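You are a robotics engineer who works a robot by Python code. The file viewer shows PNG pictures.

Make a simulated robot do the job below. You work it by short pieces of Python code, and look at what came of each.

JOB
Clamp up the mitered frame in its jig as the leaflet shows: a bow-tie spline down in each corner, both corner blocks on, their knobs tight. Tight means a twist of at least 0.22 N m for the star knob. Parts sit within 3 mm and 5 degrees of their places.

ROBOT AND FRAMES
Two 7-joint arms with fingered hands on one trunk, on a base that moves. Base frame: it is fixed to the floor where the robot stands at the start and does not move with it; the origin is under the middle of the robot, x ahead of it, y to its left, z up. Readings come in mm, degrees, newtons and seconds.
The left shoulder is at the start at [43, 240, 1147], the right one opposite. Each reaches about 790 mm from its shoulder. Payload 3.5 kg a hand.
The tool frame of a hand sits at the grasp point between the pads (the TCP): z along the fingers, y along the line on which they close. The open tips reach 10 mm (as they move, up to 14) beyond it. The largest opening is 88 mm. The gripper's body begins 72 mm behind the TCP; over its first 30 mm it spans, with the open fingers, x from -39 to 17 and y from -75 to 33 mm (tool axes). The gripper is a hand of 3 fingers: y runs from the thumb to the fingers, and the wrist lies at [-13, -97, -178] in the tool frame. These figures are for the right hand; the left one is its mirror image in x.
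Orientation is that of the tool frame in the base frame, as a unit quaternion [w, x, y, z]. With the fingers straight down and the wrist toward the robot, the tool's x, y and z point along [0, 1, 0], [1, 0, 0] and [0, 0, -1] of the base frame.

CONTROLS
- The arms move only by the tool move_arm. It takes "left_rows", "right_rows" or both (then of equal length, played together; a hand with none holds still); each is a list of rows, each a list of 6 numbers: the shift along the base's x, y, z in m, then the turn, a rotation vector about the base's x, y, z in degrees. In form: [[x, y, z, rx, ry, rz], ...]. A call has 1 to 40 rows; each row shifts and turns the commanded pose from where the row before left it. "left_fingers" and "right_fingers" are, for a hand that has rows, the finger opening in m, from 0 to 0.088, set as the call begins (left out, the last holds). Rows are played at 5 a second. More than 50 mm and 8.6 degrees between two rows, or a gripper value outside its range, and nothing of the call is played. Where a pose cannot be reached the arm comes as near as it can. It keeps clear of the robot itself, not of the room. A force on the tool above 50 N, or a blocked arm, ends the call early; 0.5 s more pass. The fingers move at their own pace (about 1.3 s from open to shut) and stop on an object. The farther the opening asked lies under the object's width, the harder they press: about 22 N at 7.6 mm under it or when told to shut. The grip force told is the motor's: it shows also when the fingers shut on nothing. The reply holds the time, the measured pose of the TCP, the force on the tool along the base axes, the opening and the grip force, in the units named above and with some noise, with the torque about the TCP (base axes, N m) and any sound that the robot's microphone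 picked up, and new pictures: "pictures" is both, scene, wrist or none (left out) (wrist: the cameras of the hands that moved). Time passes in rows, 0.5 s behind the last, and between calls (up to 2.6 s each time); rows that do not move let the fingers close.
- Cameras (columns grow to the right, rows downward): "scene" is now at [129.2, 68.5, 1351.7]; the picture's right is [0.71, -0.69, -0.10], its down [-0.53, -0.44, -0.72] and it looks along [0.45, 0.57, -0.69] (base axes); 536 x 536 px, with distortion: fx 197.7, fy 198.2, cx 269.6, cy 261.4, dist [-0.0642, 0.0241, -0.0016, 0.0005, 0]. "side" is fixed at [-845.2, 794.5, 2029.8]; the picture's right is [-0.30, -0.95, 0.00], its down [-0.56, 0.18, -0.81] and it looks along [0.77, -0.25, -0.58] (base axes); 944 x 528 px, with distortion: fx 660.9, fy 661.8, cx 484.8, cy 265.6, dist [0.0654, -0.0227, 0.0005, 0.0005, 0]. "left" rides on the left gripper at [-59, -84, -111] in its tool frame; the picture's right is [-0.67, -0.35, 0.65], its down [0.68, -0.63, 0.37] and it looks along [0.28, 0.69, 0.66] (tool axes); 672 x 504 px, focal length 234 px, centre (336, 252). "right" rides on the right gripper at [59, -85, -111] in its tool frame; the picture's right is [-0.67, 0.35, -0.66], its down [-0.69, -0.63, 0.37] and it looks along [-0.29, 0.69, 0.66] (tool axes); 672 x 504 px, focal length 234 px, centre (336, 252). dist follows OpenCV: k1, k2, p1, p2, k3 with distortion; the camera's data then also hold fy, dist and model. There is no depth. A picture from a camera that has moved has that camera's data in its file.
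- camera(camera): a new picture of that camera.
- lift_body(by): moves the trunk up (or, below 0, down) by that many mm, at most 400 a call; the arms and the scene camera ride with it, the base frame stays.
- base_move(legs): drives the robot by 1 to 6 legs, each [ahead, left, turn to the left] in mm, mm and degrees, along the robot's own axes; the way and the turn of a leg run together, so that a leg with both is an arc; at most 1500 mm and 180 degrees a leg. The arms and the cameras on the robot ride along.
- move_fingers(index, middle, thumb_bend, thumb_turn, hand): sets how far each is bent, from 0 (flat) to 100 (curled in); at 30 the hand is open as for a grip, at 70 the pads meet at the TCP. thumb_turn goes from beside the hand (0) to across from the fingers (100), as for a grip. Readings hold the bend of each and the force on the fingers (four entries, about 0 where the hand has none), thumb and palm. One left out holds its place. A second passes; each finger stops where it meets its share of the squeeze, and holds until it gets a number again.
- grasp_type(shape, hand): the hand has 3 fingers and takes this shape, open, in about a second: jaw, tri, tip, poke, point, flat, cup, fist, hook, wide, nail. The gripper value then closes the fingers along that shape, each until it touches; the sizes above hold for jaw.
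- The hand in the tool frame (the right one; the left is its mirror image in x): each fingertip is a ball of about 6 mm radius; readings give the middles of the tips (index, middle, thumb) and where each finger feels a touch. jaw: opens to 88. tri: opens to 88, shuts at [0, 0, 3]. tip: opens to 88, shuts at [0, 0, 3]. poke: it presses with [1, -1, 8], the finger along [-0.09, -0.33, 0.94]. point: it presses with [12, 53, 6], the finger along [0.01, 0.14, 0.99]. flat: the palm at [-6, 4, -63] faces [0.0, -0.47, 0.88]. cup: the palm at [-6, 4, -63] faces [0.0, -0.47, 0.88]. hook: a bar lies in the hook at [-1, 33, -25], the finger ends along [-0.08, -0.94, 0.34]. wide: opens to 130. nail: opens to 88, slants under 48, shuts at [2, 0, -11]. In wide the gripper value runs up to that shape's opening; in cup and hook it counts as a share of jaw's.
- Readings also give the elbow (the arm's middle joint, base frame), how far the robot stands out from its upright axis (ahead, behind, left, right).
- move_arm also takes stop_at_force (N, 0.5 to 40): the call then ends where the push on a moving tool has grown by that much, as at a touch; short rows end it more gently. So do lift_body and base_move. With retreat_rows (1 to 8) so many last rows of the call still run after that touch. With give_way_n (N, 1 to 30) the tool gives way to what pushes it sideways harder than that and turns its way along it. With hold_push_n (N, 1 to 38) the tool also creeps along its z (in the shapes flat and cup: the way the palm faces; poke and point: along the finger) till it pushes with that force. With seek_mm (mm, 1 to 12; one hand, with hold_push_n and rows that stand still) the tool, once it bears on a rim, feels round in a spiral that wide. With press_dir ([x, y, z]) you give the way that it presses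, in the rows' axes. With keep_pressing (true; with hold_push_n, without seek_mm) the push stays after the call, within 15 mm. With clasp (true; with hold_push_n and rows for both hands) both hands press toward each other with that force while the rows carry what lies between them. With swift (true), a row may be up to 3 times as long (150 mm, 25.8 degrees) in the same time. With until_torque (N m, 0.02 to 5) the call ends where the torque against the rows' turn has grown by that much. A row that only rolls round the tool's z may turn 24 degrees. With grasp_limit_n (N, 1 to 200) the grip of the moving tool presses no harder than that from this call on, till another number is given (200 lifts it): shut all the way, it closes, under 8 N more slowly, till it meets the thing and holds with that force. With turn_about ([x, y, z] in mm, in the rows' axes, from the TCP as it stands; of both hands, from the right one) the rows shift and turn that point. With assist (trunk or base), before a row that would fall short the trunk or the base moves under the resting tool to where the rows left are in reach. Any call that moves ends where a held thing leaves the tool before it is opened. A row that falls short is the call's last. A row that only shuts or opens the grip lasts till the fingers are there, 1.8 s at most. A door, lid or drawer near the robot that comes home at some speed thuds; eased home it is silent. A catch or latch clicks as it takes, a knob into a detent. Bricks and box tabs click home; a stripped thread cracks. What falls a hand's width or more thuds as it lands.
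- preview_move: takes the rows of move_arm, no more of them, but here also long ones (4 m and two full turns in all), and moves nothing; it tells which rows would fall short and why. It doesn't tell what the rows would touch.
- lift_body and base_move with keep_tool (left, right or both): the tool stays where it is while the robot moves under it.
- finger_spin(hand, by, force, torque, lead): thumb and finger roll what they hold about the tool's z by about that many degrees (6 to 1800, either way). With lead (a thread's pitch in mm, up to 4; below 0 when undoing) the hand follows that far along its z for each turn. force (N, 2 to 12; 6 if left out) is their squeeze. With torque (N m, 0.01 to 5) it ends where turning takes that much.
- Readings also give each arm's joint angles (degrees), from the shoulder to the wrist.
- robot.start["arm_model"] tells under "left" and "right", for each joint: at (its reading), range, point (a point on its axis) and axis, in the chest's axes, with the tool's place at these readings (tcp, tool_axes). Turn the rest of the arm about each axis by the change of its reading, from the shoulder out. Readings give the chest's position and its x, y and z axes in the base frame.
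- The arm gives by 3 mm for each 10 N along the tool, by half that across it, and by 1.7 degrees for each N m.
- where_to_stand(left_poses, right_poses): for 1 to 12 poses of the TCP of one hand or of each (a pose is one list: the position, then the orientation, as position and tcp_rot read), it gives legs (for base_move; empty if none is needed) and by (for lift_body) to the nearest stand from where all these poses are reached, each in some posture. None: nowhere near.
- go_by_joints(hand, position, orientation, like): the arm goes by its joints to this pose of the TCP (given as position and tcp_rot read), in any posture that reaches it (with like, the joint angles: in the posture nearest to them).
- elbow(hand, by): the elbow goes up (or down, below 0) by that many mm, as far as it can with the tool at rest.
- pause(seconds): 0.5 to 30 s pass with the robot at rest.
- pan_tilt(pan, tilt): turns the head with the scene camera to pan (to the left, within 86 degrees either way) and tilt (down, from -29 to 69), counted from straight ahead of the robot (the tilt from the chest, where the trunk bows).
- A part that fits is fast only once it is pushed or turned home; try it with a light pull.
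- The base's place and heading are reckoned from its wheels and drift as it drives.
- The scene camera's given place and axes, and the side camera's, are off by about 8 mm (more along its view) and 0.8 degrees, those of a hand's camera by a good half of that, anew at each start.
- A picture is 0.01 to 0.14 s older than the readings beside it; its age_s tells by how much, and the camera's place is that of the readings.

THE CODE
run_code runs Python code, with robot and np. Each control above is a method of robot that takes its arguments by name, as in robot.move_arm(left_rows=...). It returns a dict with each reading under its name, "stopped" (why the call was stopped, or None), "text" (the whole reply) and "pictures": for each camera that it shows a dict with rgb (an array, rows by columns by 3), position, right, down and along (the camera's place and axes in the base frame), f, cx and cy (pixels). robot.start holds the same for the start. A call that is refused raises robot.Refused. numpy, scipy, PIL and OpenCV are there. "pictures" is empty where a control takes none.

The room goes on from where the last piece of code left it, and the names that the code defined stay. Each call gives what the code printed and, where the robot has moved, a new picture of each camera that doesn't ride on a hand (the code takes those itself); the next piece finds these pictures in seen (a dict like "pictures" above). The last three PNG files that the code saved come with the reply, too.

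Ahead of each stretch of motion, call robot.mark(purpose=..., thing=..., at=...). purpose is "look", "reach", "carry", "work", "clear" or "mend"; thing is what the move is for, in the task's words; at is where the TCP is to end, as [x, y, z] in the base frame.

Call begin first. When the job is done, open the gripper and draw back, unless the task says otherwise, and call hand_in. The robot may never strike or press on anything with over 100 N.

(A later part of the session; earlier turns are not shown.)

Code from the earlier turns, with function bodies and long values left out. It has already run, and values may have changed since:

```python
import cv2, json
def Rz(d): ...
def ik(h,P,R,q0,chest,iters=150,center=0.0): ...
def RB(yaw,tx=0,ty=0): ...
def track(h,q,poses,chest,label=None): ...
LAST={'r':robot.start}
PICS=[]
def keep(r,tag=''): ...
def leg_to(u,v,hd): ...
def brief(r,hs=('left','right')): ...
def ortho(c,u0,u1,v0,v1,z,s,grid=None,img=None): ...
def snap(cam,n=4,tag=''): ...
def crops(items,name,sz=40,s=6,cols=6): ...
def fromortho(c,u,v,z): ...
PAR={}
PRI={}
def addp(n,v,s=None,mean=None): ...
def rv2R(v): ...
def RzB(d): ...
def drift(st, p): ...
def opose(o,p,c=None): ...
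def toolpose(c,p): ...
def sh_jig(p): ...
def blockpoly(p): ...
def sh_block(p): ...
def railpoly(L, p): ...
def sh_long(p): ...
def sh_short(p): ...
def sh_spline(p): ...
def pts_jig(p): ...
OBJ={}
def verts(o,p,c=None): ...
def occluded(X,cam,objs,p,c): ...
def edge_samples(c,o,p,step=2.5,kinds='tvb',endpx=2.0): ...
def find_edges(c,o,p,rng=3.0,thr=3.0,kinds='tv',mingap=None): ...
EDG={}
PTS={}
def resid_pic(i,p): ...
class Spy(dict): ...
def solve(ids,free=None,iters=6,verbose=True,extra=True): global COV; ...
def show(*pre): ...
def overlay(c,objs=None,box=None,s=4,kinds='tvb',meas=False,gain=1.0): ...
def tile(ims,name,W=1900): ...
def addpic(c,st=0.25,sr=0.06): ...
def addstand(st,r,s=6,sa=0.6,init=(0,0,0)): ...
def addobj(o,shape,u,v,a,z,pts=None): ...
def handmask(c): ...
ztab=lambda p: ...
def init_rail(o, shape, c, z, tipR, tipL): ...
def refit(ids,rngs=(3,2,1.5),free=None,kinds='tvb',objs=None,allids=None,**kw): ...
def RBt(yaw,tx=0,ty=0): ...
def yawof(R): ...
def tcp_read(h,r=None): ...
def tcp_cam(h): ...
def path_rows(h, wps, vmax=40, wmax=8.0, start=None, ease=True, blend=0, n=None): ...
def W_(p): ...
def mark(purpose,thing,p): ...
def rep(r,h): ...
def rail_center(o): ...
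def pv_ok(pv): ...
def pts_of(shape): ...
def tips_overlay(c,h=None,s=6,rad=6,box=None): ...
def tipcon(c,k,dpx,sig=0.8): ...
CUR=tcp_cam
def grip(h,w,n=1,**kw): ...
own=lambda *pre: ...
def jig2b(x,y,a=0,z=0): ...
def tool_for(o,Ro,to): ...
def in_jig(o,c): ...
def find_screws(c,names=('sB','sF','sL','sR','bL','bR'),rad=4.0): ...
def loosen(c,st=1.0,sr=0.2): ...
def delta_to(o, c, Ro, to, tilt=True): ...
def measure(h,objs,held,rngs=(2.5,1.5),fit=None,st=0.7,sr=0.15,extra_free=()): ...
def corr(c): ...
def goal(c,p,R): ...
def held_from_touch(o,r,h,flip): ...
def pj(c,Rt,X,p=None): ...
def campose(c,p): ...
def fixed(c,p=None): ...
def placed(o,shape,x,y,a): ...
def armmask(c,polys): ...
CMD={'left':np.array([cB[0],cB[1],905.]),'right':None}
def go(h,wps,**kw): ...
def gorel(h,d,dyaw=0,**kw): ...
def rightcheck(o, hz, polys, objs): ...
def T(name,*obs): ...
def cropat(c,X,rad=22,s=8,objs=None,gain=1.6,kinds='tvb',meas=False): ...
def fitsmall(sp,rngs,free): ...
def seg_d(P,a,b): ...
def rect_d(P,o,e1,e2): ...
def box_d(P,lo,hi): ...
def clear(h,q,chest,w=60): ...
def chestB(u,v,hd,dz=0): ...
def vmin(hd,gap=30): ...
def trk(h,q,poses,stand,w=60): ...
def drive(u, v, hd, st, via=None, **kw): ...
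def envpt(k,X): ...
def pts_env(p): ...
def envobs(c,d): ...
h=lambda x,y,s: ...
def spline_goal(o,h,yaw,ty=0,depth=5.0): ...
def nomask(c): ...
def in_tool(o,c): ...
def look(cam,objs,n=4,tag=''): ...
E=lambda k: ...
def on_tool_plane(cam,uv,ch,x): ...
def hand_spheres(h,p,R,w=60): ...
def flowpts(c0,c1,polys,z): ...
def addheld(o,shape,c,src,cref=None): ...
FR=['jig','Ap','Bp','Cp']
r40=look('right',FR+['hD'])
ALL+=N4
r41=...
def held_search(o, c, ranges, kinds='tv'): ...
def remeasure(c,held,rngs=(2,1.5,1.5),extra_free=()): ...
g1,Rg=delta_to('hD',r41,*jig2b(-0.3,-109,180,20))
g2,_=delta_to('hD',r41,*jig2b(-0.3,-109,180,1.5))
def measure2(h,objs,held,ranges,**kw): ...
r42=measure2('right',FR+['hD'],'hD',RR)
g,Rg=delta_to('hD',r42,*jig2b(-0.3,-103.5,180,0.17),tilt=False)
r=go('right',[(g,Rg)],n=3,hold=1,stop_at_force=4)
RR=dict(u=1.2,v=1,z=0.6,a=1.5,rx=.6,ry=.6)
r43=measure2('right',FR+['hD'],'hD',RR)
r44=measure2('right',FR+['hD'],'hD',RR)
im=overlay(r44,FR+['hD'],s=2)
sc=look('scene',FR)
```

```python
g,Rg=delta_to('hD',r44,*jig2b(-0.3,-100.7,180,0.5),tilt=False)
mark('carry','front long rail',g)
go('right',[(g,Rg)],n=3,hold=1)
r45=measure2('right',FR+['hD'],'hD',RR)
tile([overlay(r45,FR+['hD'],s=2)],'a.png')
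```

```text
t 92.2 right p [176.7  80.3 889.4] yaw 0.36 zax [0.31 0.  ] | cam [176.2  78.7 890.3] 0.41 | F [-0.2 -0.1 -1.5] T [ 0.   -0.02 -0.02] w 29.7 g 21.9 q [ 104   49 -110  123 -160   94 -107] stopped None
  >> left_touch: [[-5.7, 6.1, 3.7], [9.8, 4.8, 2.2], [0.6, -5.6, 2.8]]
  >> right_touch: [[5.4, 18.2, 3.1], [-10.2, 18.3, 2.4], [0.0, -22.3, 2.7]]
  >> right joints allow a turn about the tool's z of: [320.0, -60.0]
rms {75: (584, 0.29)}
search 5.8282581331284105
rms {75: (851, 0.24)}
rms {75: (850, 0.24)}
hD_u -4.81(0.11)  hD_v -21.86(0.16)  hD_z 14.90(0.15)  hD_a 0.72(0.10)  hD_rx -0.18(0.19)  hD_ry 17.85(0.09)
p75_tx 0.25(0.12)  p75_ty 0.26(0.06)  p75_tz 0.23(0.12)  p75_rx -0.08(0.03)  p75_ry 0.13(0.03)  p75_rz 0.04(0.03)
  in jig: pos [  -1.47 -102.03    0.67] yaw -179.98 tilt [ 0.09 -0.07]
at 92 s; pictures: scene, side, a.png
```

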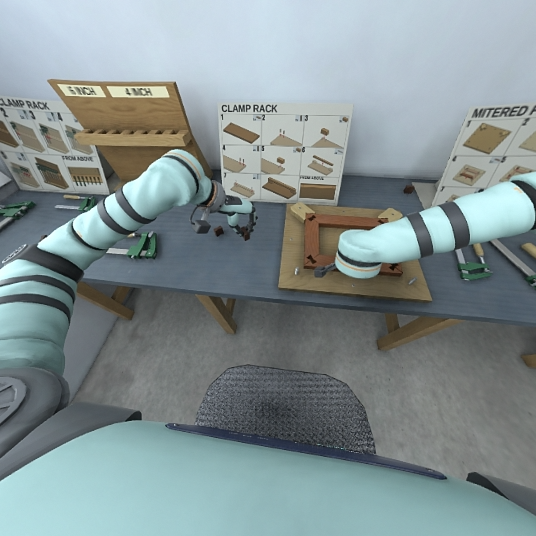

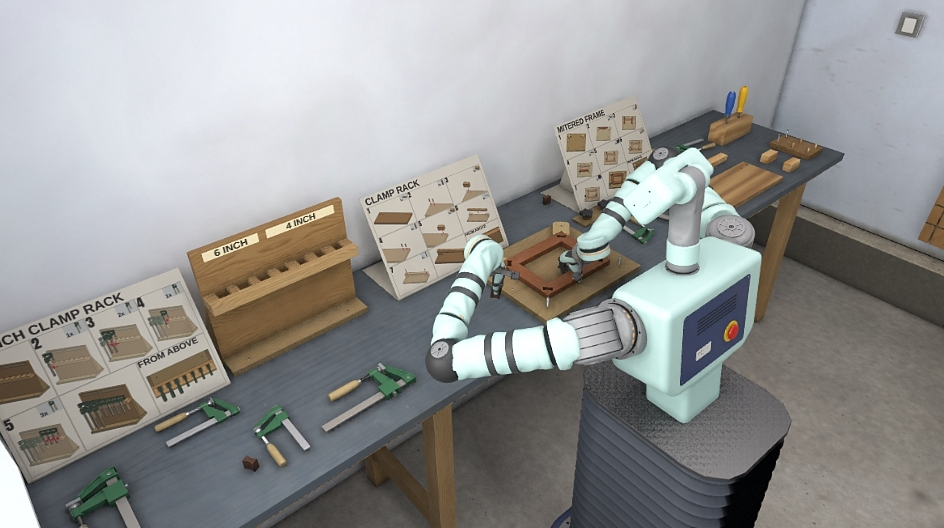

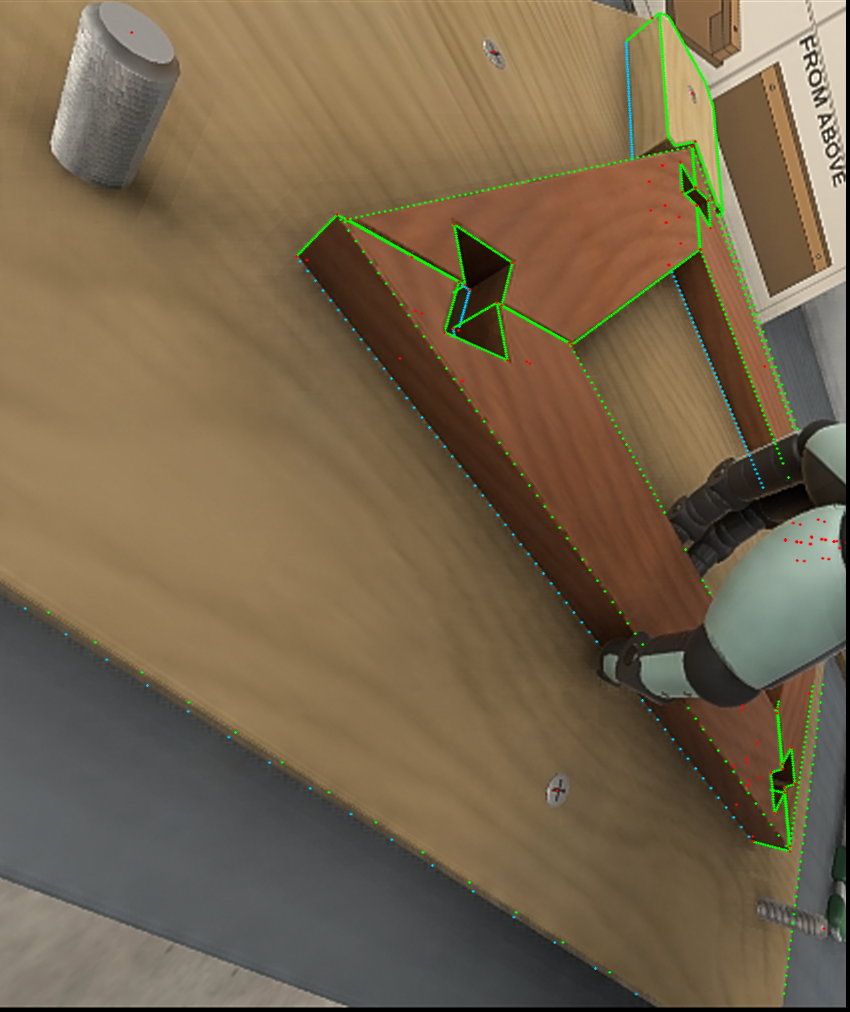

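```python
g,Rg=delta_to('hD',r45,*jig2b(-0.2,-100.1,180,0.0),tilt=False)
mark('carry','front long rail',g)
go('right',[(g,Rg)],n=2,hold=1)
r46=measure2('right',FR+['hD'],'hD',RR,extra_free=('Cp_','Bp_'))
show('Cp_','Bp_'); print(in_jig('Cp',r46),in_jig('Bp',r46))
def rawcrop(c,X,rad,s,gain=1.8): return cropat(c,X,rad,s,None,gain)
tile([rawcrop(r46,jig2b(-110,-80,0,17)[1],75,6),rawcrop(r46,jig2b(110,-80,0,17)[1],45,10)],'a.png')
```

```text
t 93.6 right p [179.   82.6 890.2] yaw 0.52 zax [0.3 0. ] | cam [179.3  82.  890.8] 0.45 | F [-0.6  0.6  1.8] T [0.03 0.03 0.01] w 29.7 g 22.0 q [ 104   49 -110  123 -160   94 -107] stopped None
  >> left_touch: [[-6.4, 5.5, 3.9], [10.3, 3.5, 1.3], [1.7, -6.0, 3.4]]
  >> right_touch: [[5.9, 18.4, 4.0], [-10.6, 17.8, 3.3], [-0.8, -22.2, 2.9]]
  >> right joints allow a turn about the tool's z of: [320.0, -60.0]
rms {76: (587, 0.4)}
search 5.780881624660415
rms {76: (838, 0.27)}
rms {76: (844, 0.26)}
hD_u -4.77(0.11)  hD_v -22.10(0.16)  hD_z 14.52(0.15)  hD_a 0.86(0.10)  hD_rx -0.01(0.20)  hD_ry 17.61(0.09)
p76_tx -1.61(0.34)  p76_ty -0.19(0.11)  p76_tz -0.74(0.21)  p76_rx -0.13(0.05)  p76_ry 0.01(0.04)  p76_rz -0.04(0.07)
  in jig: pos [ -0.1  -99.58   0.67] yaw 179.82 tilt [-0.18  0.14]
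Cp_u 56.78(0.16)  Cp_v 160.20(0.18)  Cp_a 89.34(0.09)
Bp_u 317.59(1.08)  Bp_v 160.47(0.58)  Bp_a -89.66(0.84)
pos [-130.68    0.49    0.  ] yaw 89.59 tilt [0. 0.] pos [130.13   1.92   0.  ] yaw -89.41 tilt [0. 0.]
at 94 s; pictures: scene, side, a.png
```

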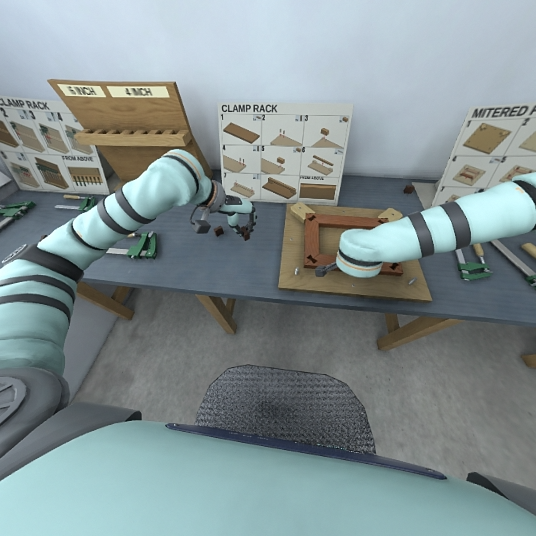

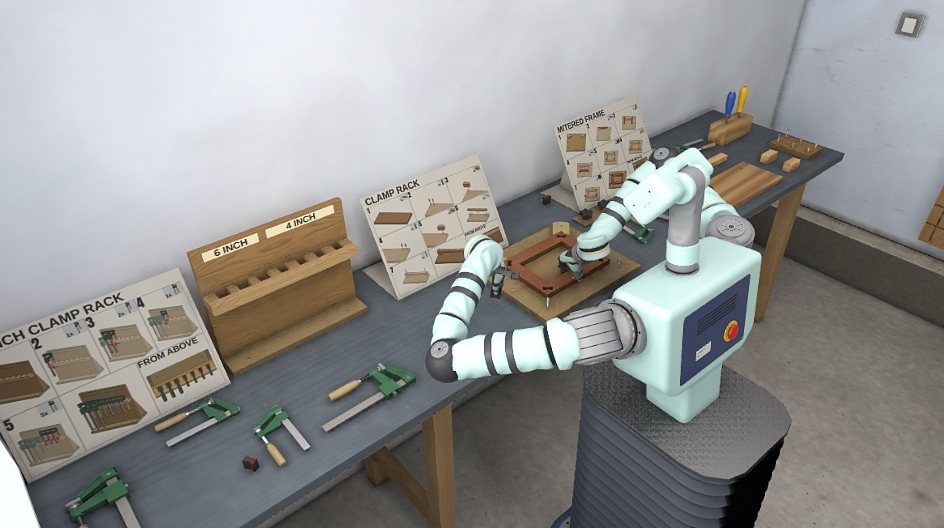

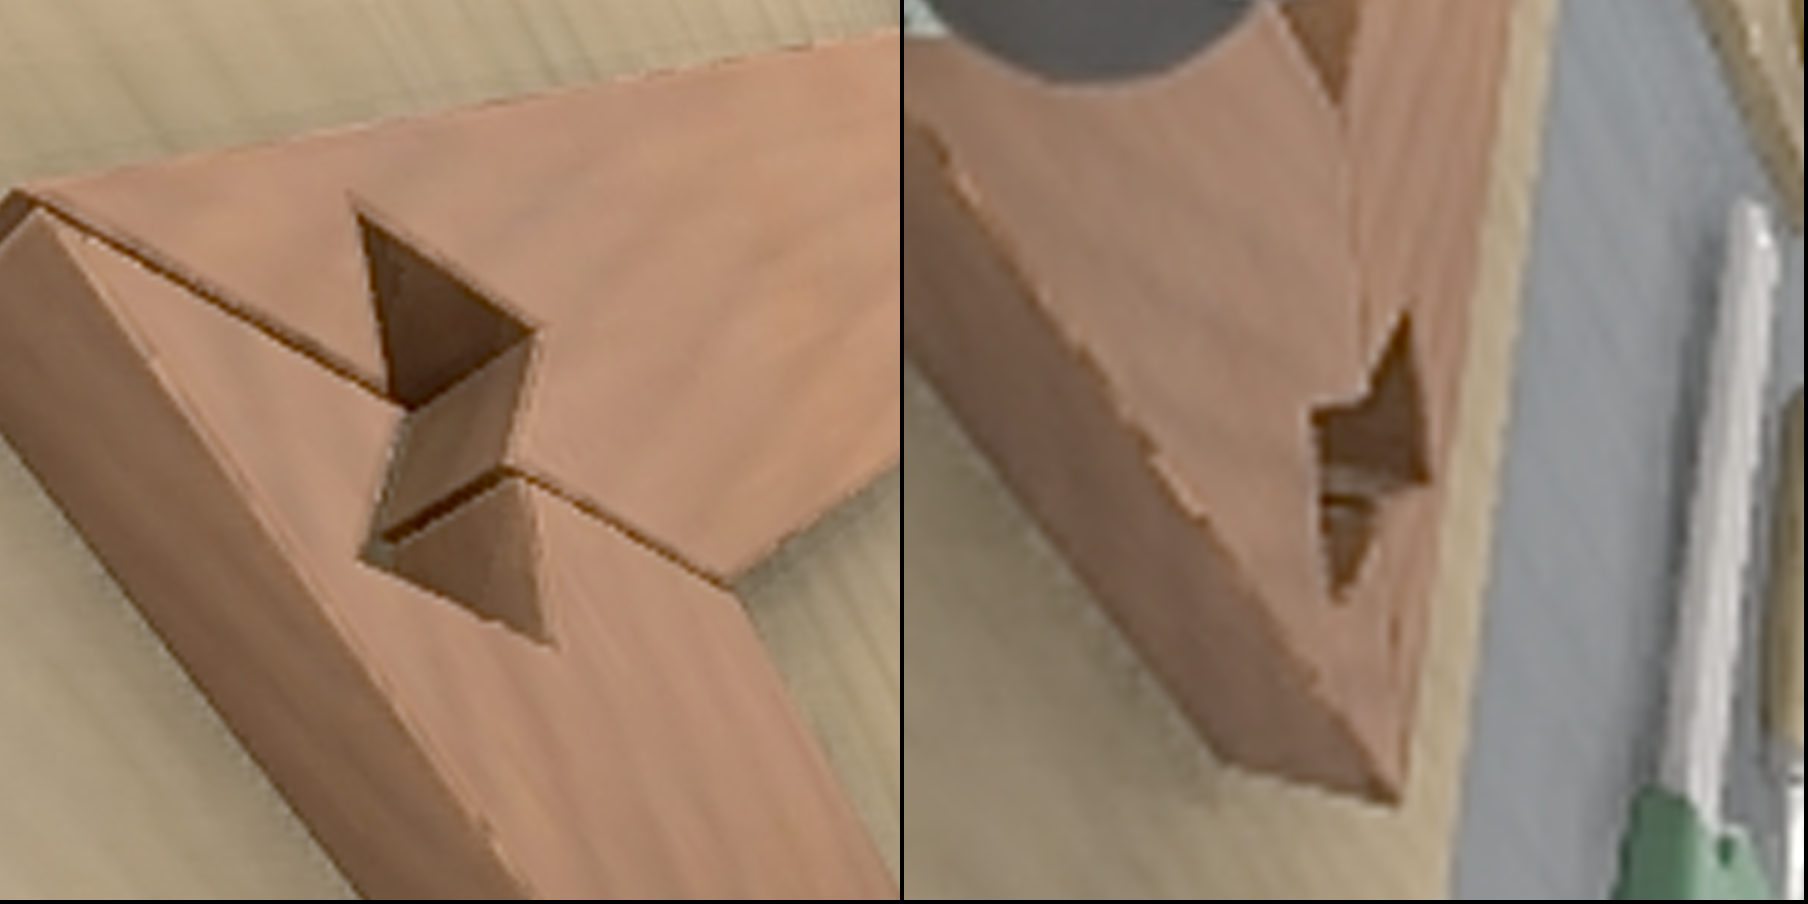

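```python
def rimg(c,gain=1.6): return np.clip(255*(np.asarray(c['rgb'])/255.)**(1/gain),0,255)
def jortho(c,x,y,rad=30,s=14,z=None,gain=1.6,objs=()):
    t=jig2b(x,y)[1]; z=PAR['zj']+PAR['rT'] if z is None else z
    u0,v1=t[0]-rad,t[1]+rad
    im=ortho(fixed(c),u0,t[0]+rad,t[1]-rad,v1,z,s,img=rimg(c,gain).astype(np.uint8)).copy()
    for o in objs:
        R,tt=opose(o,PAR,c)
        for poly,z0,z1 in OBJ[o]['shape'](PAR):
            P=np.array([R@np.array([a,b,z1])+tt for a,b in poly]); Q=np.c_[(P[:,0]-u0)*s,(v1-P[:,1])*s]
            cv2.polylines(im,[(Q*16).astype(np.int32)],True,(0,255,0),1,cv2.LINE_AA,4)
    return im
tile([jortho(r46,-110,-80,objs=['Cp','hD']),jortho(r46,-110,-80),jortho(r45,-110,-80),jortho(r46,-110,80)],'a.png',W=1700)
print({k:round(PAR[k],2) for k in ['rL','rS','rW','rT','slP','slA','slB','slD','spA','spB','spD','spH','aX','aY','bH','bW','bN','bL','bC','bS','tX','tY','tH','zj','jT']})
print(sh_spline(PAR)); print(sh_block(PAR))
```

```text
{'rL': np.float64(260.15), 'rS': np.float64(200.17), 'rW': np.float64(39.95), 'rT': np.float64(17.4), 'slP': np.float64(28.22), 'slA': np.float64(9.65), 'slB': np.float64(15.64), 'slD': np.float64(13.28), 'spA': np.float64(7.92), 'spB': np.float64(14.26), 'spD': np.float64(12.84), 'spH': np.float64(26.63), 'aX': np.float64(130.63), 'aY': np.float64(100.8), 'bH': np.float64(19.3), 'bW': np.float64(52.08), 'bN': np.float64(20.47), 'bL': np.float64(53.82), 'bC': np.float64(8.05), 'bS': np.float64(27.92), 'tX': np.float64(150.29), 'tY': np.float64(119.68), 'tH': np.float64(28.47), 'zj': np.float64(876.89), 'jT': np.float64(16.46)}
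[(array([[ 12.84,  -7.13],
       [ 12.84,   7.13],
       [  0.  ,   3.96],
       [-12.84,   7.13],
       [-12.84,  -7.13],
       [  0.  ,  -3.96]]), 0.0, np.float64(26.634844402212202))]
[(array([[  0.  ,   0.  ],
       [-20.47, -20.47],
       [-20.47, -26.04],
       [ 45.77, -26.04],
       [ 53.82, -17.99],
       [ 53.82,  17.99],
       [ 45.77,  26.04],
       [-20.47,  26.04],
       [-20.47,  20.47]]), 0.0, np.float64(19.30214164635545))]
at 94 s; pictures: a.png
```

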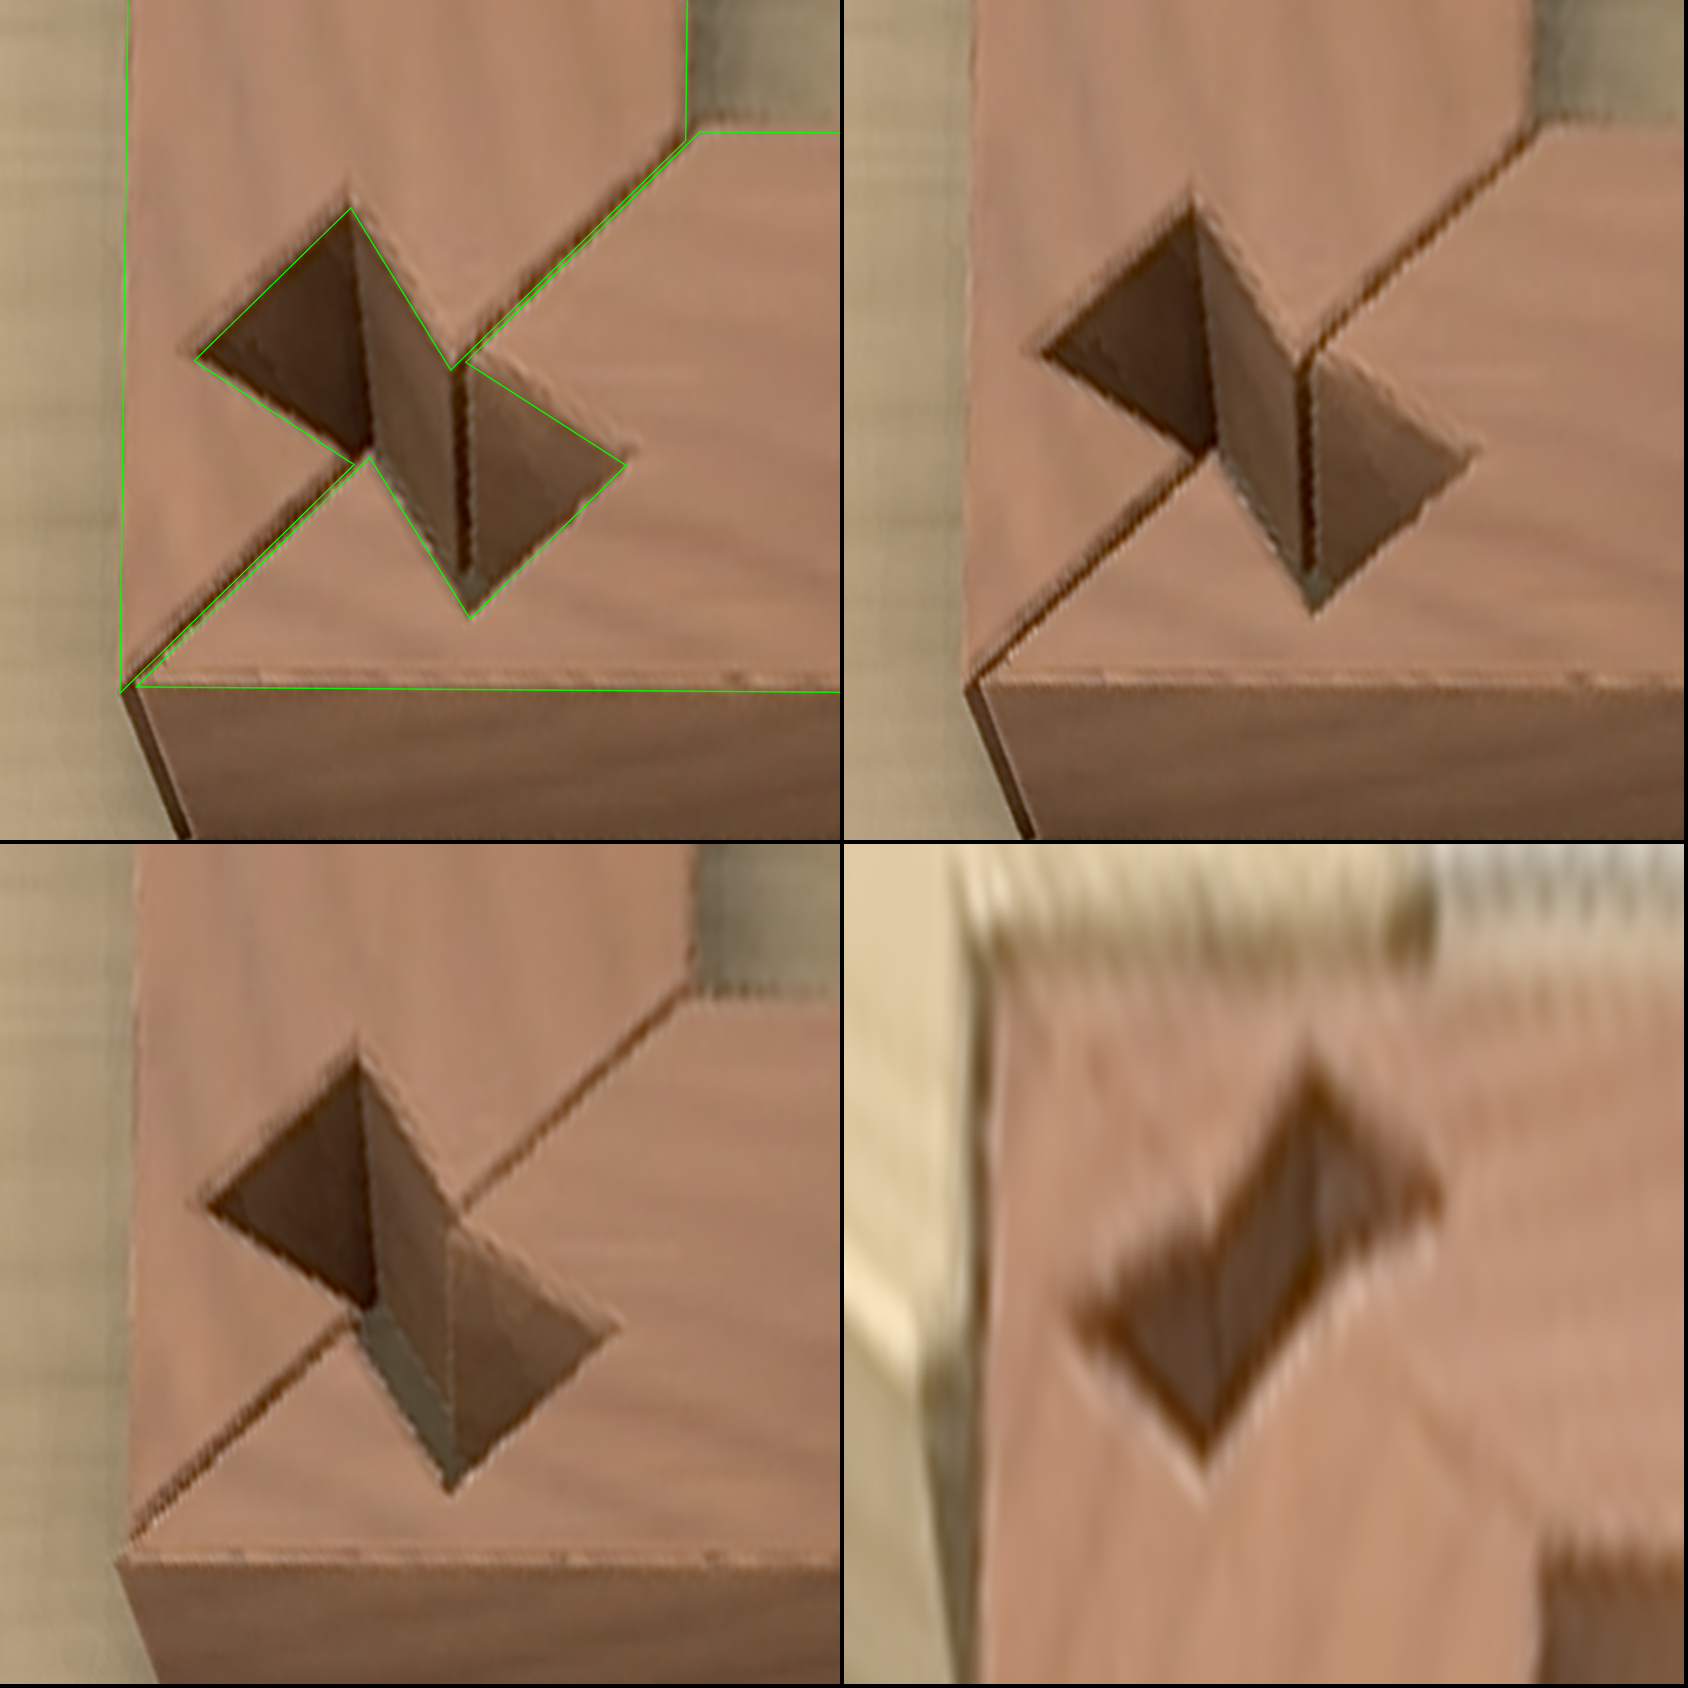

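```python
placed('Dp',sh_long,-0.1,-99.58,179.82)
FR4=FR+['Dp']
show('hS_')
l20=look('left',FR4+['hS'])
print(CUR('left')[1].round(1),yawof(CUR('left')[0]),LAST['r']['left_joints'] if 'left_joints' in LAST['r'] else list(LAST['r'].keys()))
tile([overlay(l20,FR4+['hS'],box=(0,0,672,504),s=2.5)],'a.png')
```

```text
hS_u 2.20(0.00)  hS_v -0.55(0.00)  hS_z 24.49(0.00)  hS_a -0.28(0.00)  hS_rx 0.00(0.00)  hS_ry 0.00(0.00)
[-102.4   94.   974.3] -53.74025831326638 ['stopped', 'text', 'time', 'left_position', 'left_tcp_rot', 'left_ft_force', 'left_torque', 'left_width', 'left_grasp_force', 'left_shape', 'left_bend', 'left_finger forces', 'left_fingertips', 'left_touch', 'left_joint angles', 'left_elbow', 'right_position', 'right_tcp_rot', 'right_ft_force', 'right_torque', 'right_width', 'right_grasp_force', 'right_shape', 'right_bend', 'right_finger forces', 'right_fingertips', 'right_touch', 'right_joint angles', 'right_elbow', "right joints allow a turn about the tool's z of", 'trunk travel left (down, up)', 'robot x, y, heading', 'stands out', 'chest position', 'chest axes', 'head pan, tilt', 'pictures']
at 94 s; pictures: a.png
```

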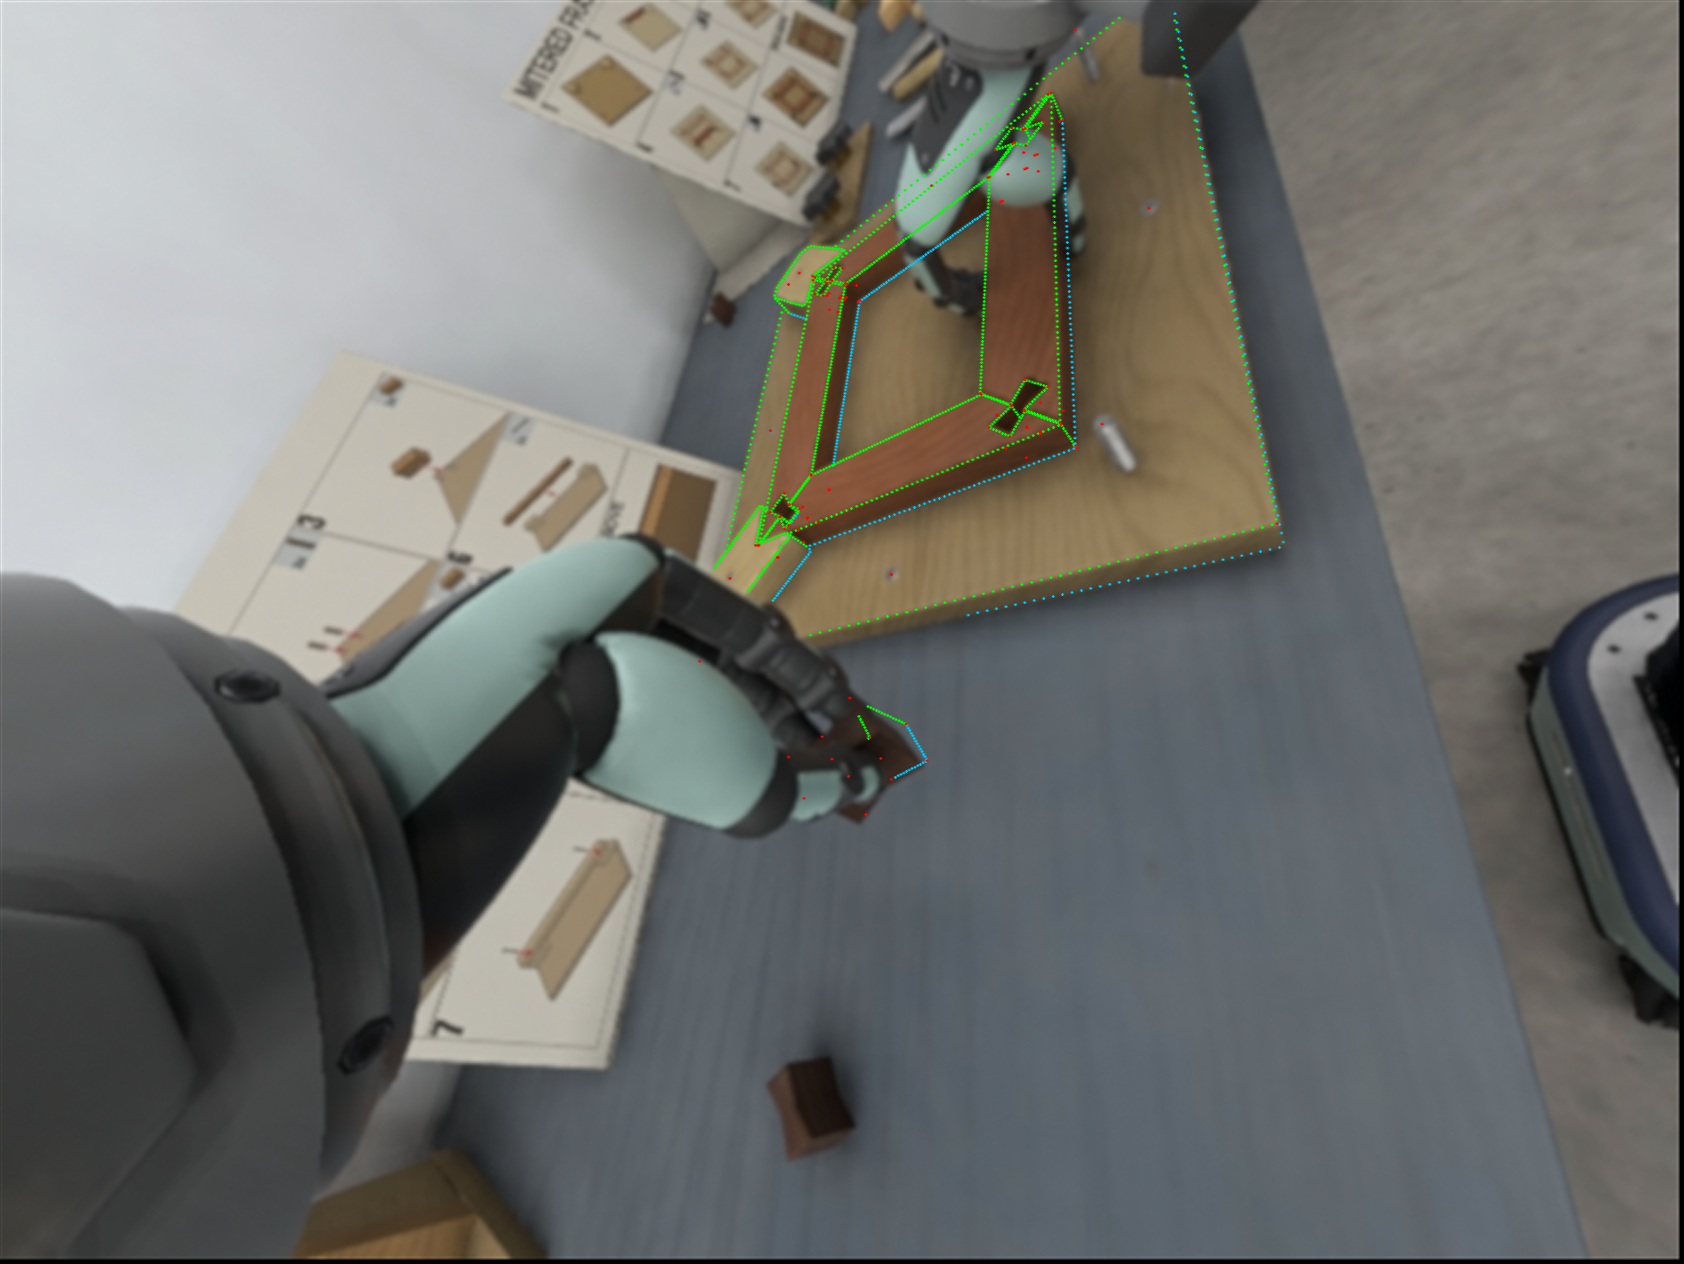

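```python
Ro,to=jig2b(-131.3-14.1-6,-62,0,4.5)
Rl=RBt(-45.2); pl=to-Rl@np.array([PAR['hS_u'],PAR['hS_v'],PAR['hS_z']])
loosen(l20,1.5,0.3); l20['fit']=FR4; refit([l20['id']],(3,2),free=own('p%d_'%l20['id']),extra=False); show('p%d_'%l20['id'])
g,Rg=goal(l20,pl,Rl); print(pl.round(1),g.round(1))
x=path_rows('left',[(g+[-8,0,25],Rg),(g,Rg,12)],blend=15); print(type(x),len(x),x[0] if len(x)<3 else x[:2])
mark('work','left short rail (close its miter)',g)
go('left',[(g+[-8,0,25],Rg),(g,Rg,12)],blend=15,hold=1)
l21=look('left',FR4+['hS']); r47=look('right',FR+['hD'])
tile([overlay(l21,FR4+['hS'],box=(200,100,520,420),s=3),rimg(r47,1.4).astype(np.uint8)],'a.png')
```

```text
rms {77: (700, 0.24)}
p77_tx 1.03(0.25)  p77_ty 1.18(0.39)  p77_tz -1.65(0.58)  p77_rx -0.02(0.07)  p77_ry -0.09(0.05)  p77_rz 0.07(0.05)
[ 37.7  96.6 905.9] [ 36.6  95.5 907.5]
<class 'list'> 7 [[0.0074378561612122186, -0.016243877748570355, -0.005696572872906586, 0.02100608223226892, 0.02772440116906779, 1.154744129712197], [0.01487571232242444, -0.03248775549714072, -0.011393145745813058, 0.04201216446453779, 0.055448802338135615, 2.309488259424406]]
t 95.5 left p [ 37.8  97.8 904.1] yaw -44.98 zax [-0. -0.] | cam [ 38.2  97.6 905.7] -45.09 | F [0.2 0.5 0.9] T [-0.02 -0.01  0.01] w 4.8 g 9.6 q [ 63  33 -52 109  73 -89  58] stopped None
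  >> left_touch: [[-3.6, 5.5, 3.4], [8.8, 3.8, 2.2], [0.8, -6.4, 3.0]]
  >> right_touch: [[6.0, 18.2, 3.7], [-10.0, 17.7, 3.0], [-0.3, -22.4, 2.1]]
  >> left joints allow a turn about the tool's z of: [140.0, -30.0]
at 96 s; pictures: scene, side, a.png
```

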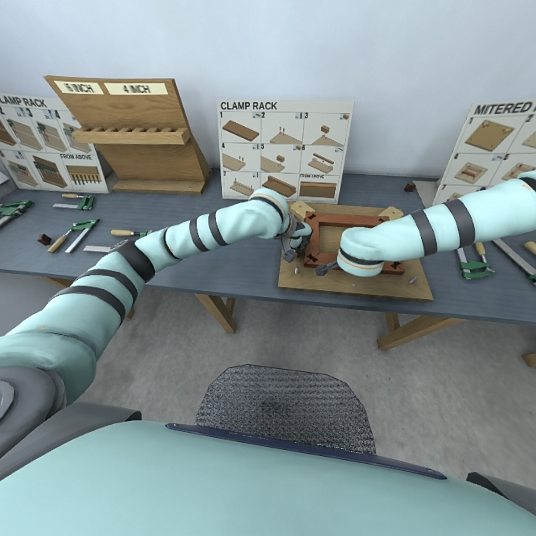

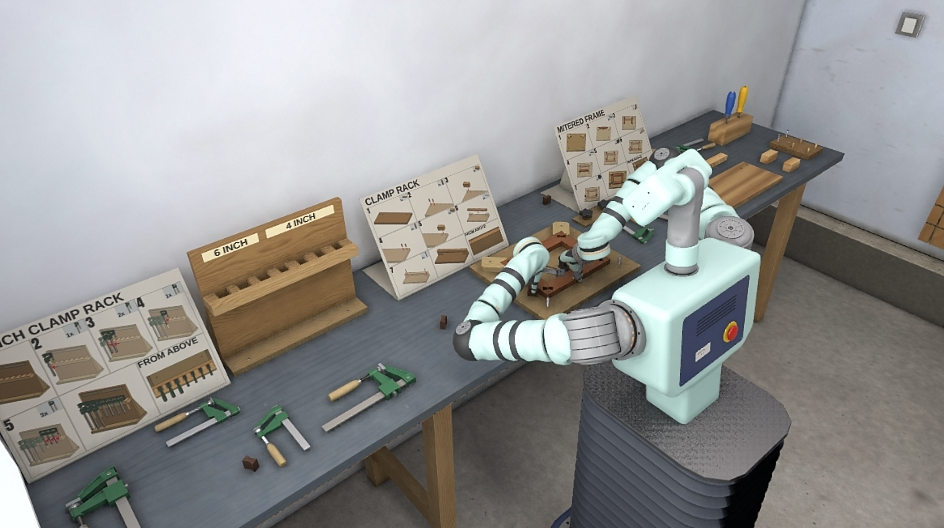

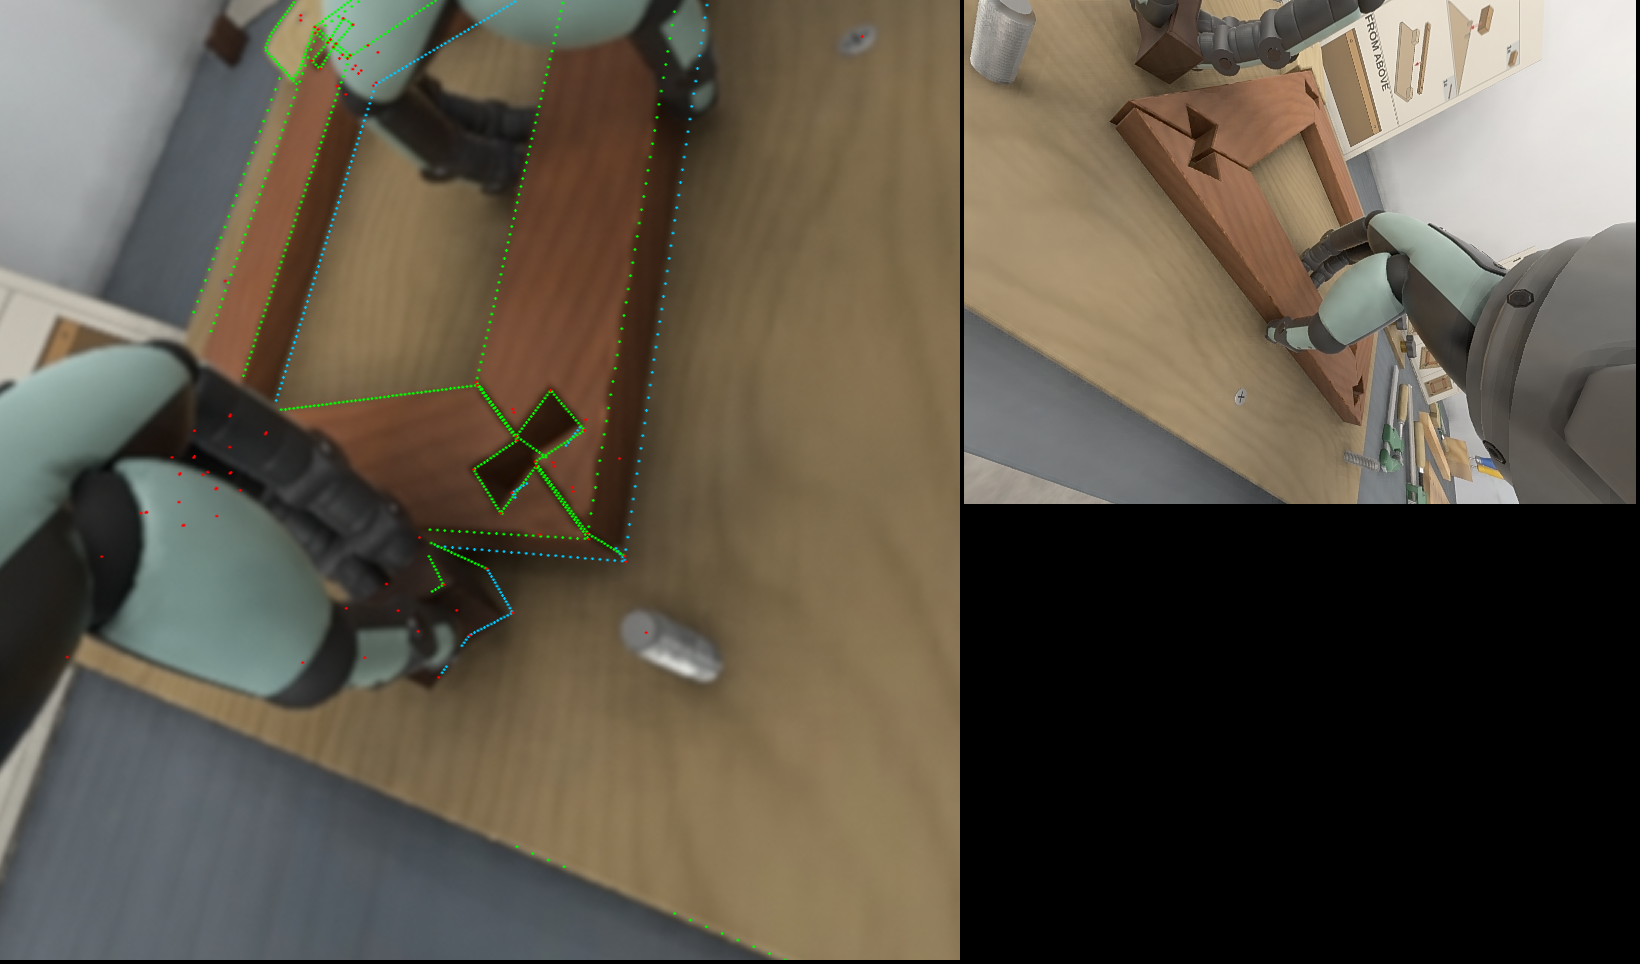

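```python
if '_opose' not in globals(): _opose=opose
def opose(o,p,c=None):
    if c is not None and o in c.get('ref',()): c=PICS[c['ref'][o]]
    return _opose(o,p,c)
r47['objs']=FR+['hD','hS']; r47['ref']={'hS':l21['id']}
l21['objs']=FR+['hD','hS']; l21['ref']={'hD':r47['id']}
loosen(l21,1.2,0.2); loosen(r47,1.0,0.2)
for c in (l21,r47): c['fit']=FR+['hD']
ids=[l21['id'],r47['id']]; pp=['p%d_'%i for i in ids]
refit(ids,(3,2),free=own(*pp),extra=False)
for c in (l21,r47): PTS[c['id']]={'jig':find_screws(c)}; print(PTS[c['id']]['jig'].keys())
for k in('u','v','z'): PRI['hD_'+k]=(PAR['hD_'+k],1.5)
refit(ids,(2,1.5),free=own('hD_','Cp_',*pp),extra=False); show(*pp); print(in_jig('hD',r47),in_jig('Cp',r47))
X=opose('hS',PAR,l21)[1]+[0,0,13]
tile([cropat(r47,X,55,8,['hS','Cp']),cropat(l21,X,55,8,['hS','Cp'],gain=2),cropat(r47,X,55,8),cropat(l21,X,55,8,gain=2)],'a.png')
```

```text
rms {78: (606, 0.27), 79: (825, 0.27)}
dict_keys(['sF'])
dict_keys(['sF', 'bL'])
rms {78: (596, 0.23), 79: (821, 0.23)}
p78_tx -0.29(0.18)  p78_ty -1.26(0.19)  p78_tz -0.31(0.23)  p78_rx 0.02(0.04)  p78_ry -0.25(0.05)  p78_rz 0.07(0.05)
p79_tx 0.37(0.19)  p79_ty -0.01(0.09)  p79_tz 0.60(0.16)  p79_rx -0.06(0.04)  p79_ry 0.03(0.03)  p79_rz 0.02(0.05)
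pos [   1.49 -100.17    0.48] yaw 179.97 tilt [-0.07  0.12] pos [-130.25    0.16    0.  ] yaw 89.59 tilt [0. 0.]
at 96 s; pictures: a.png
```

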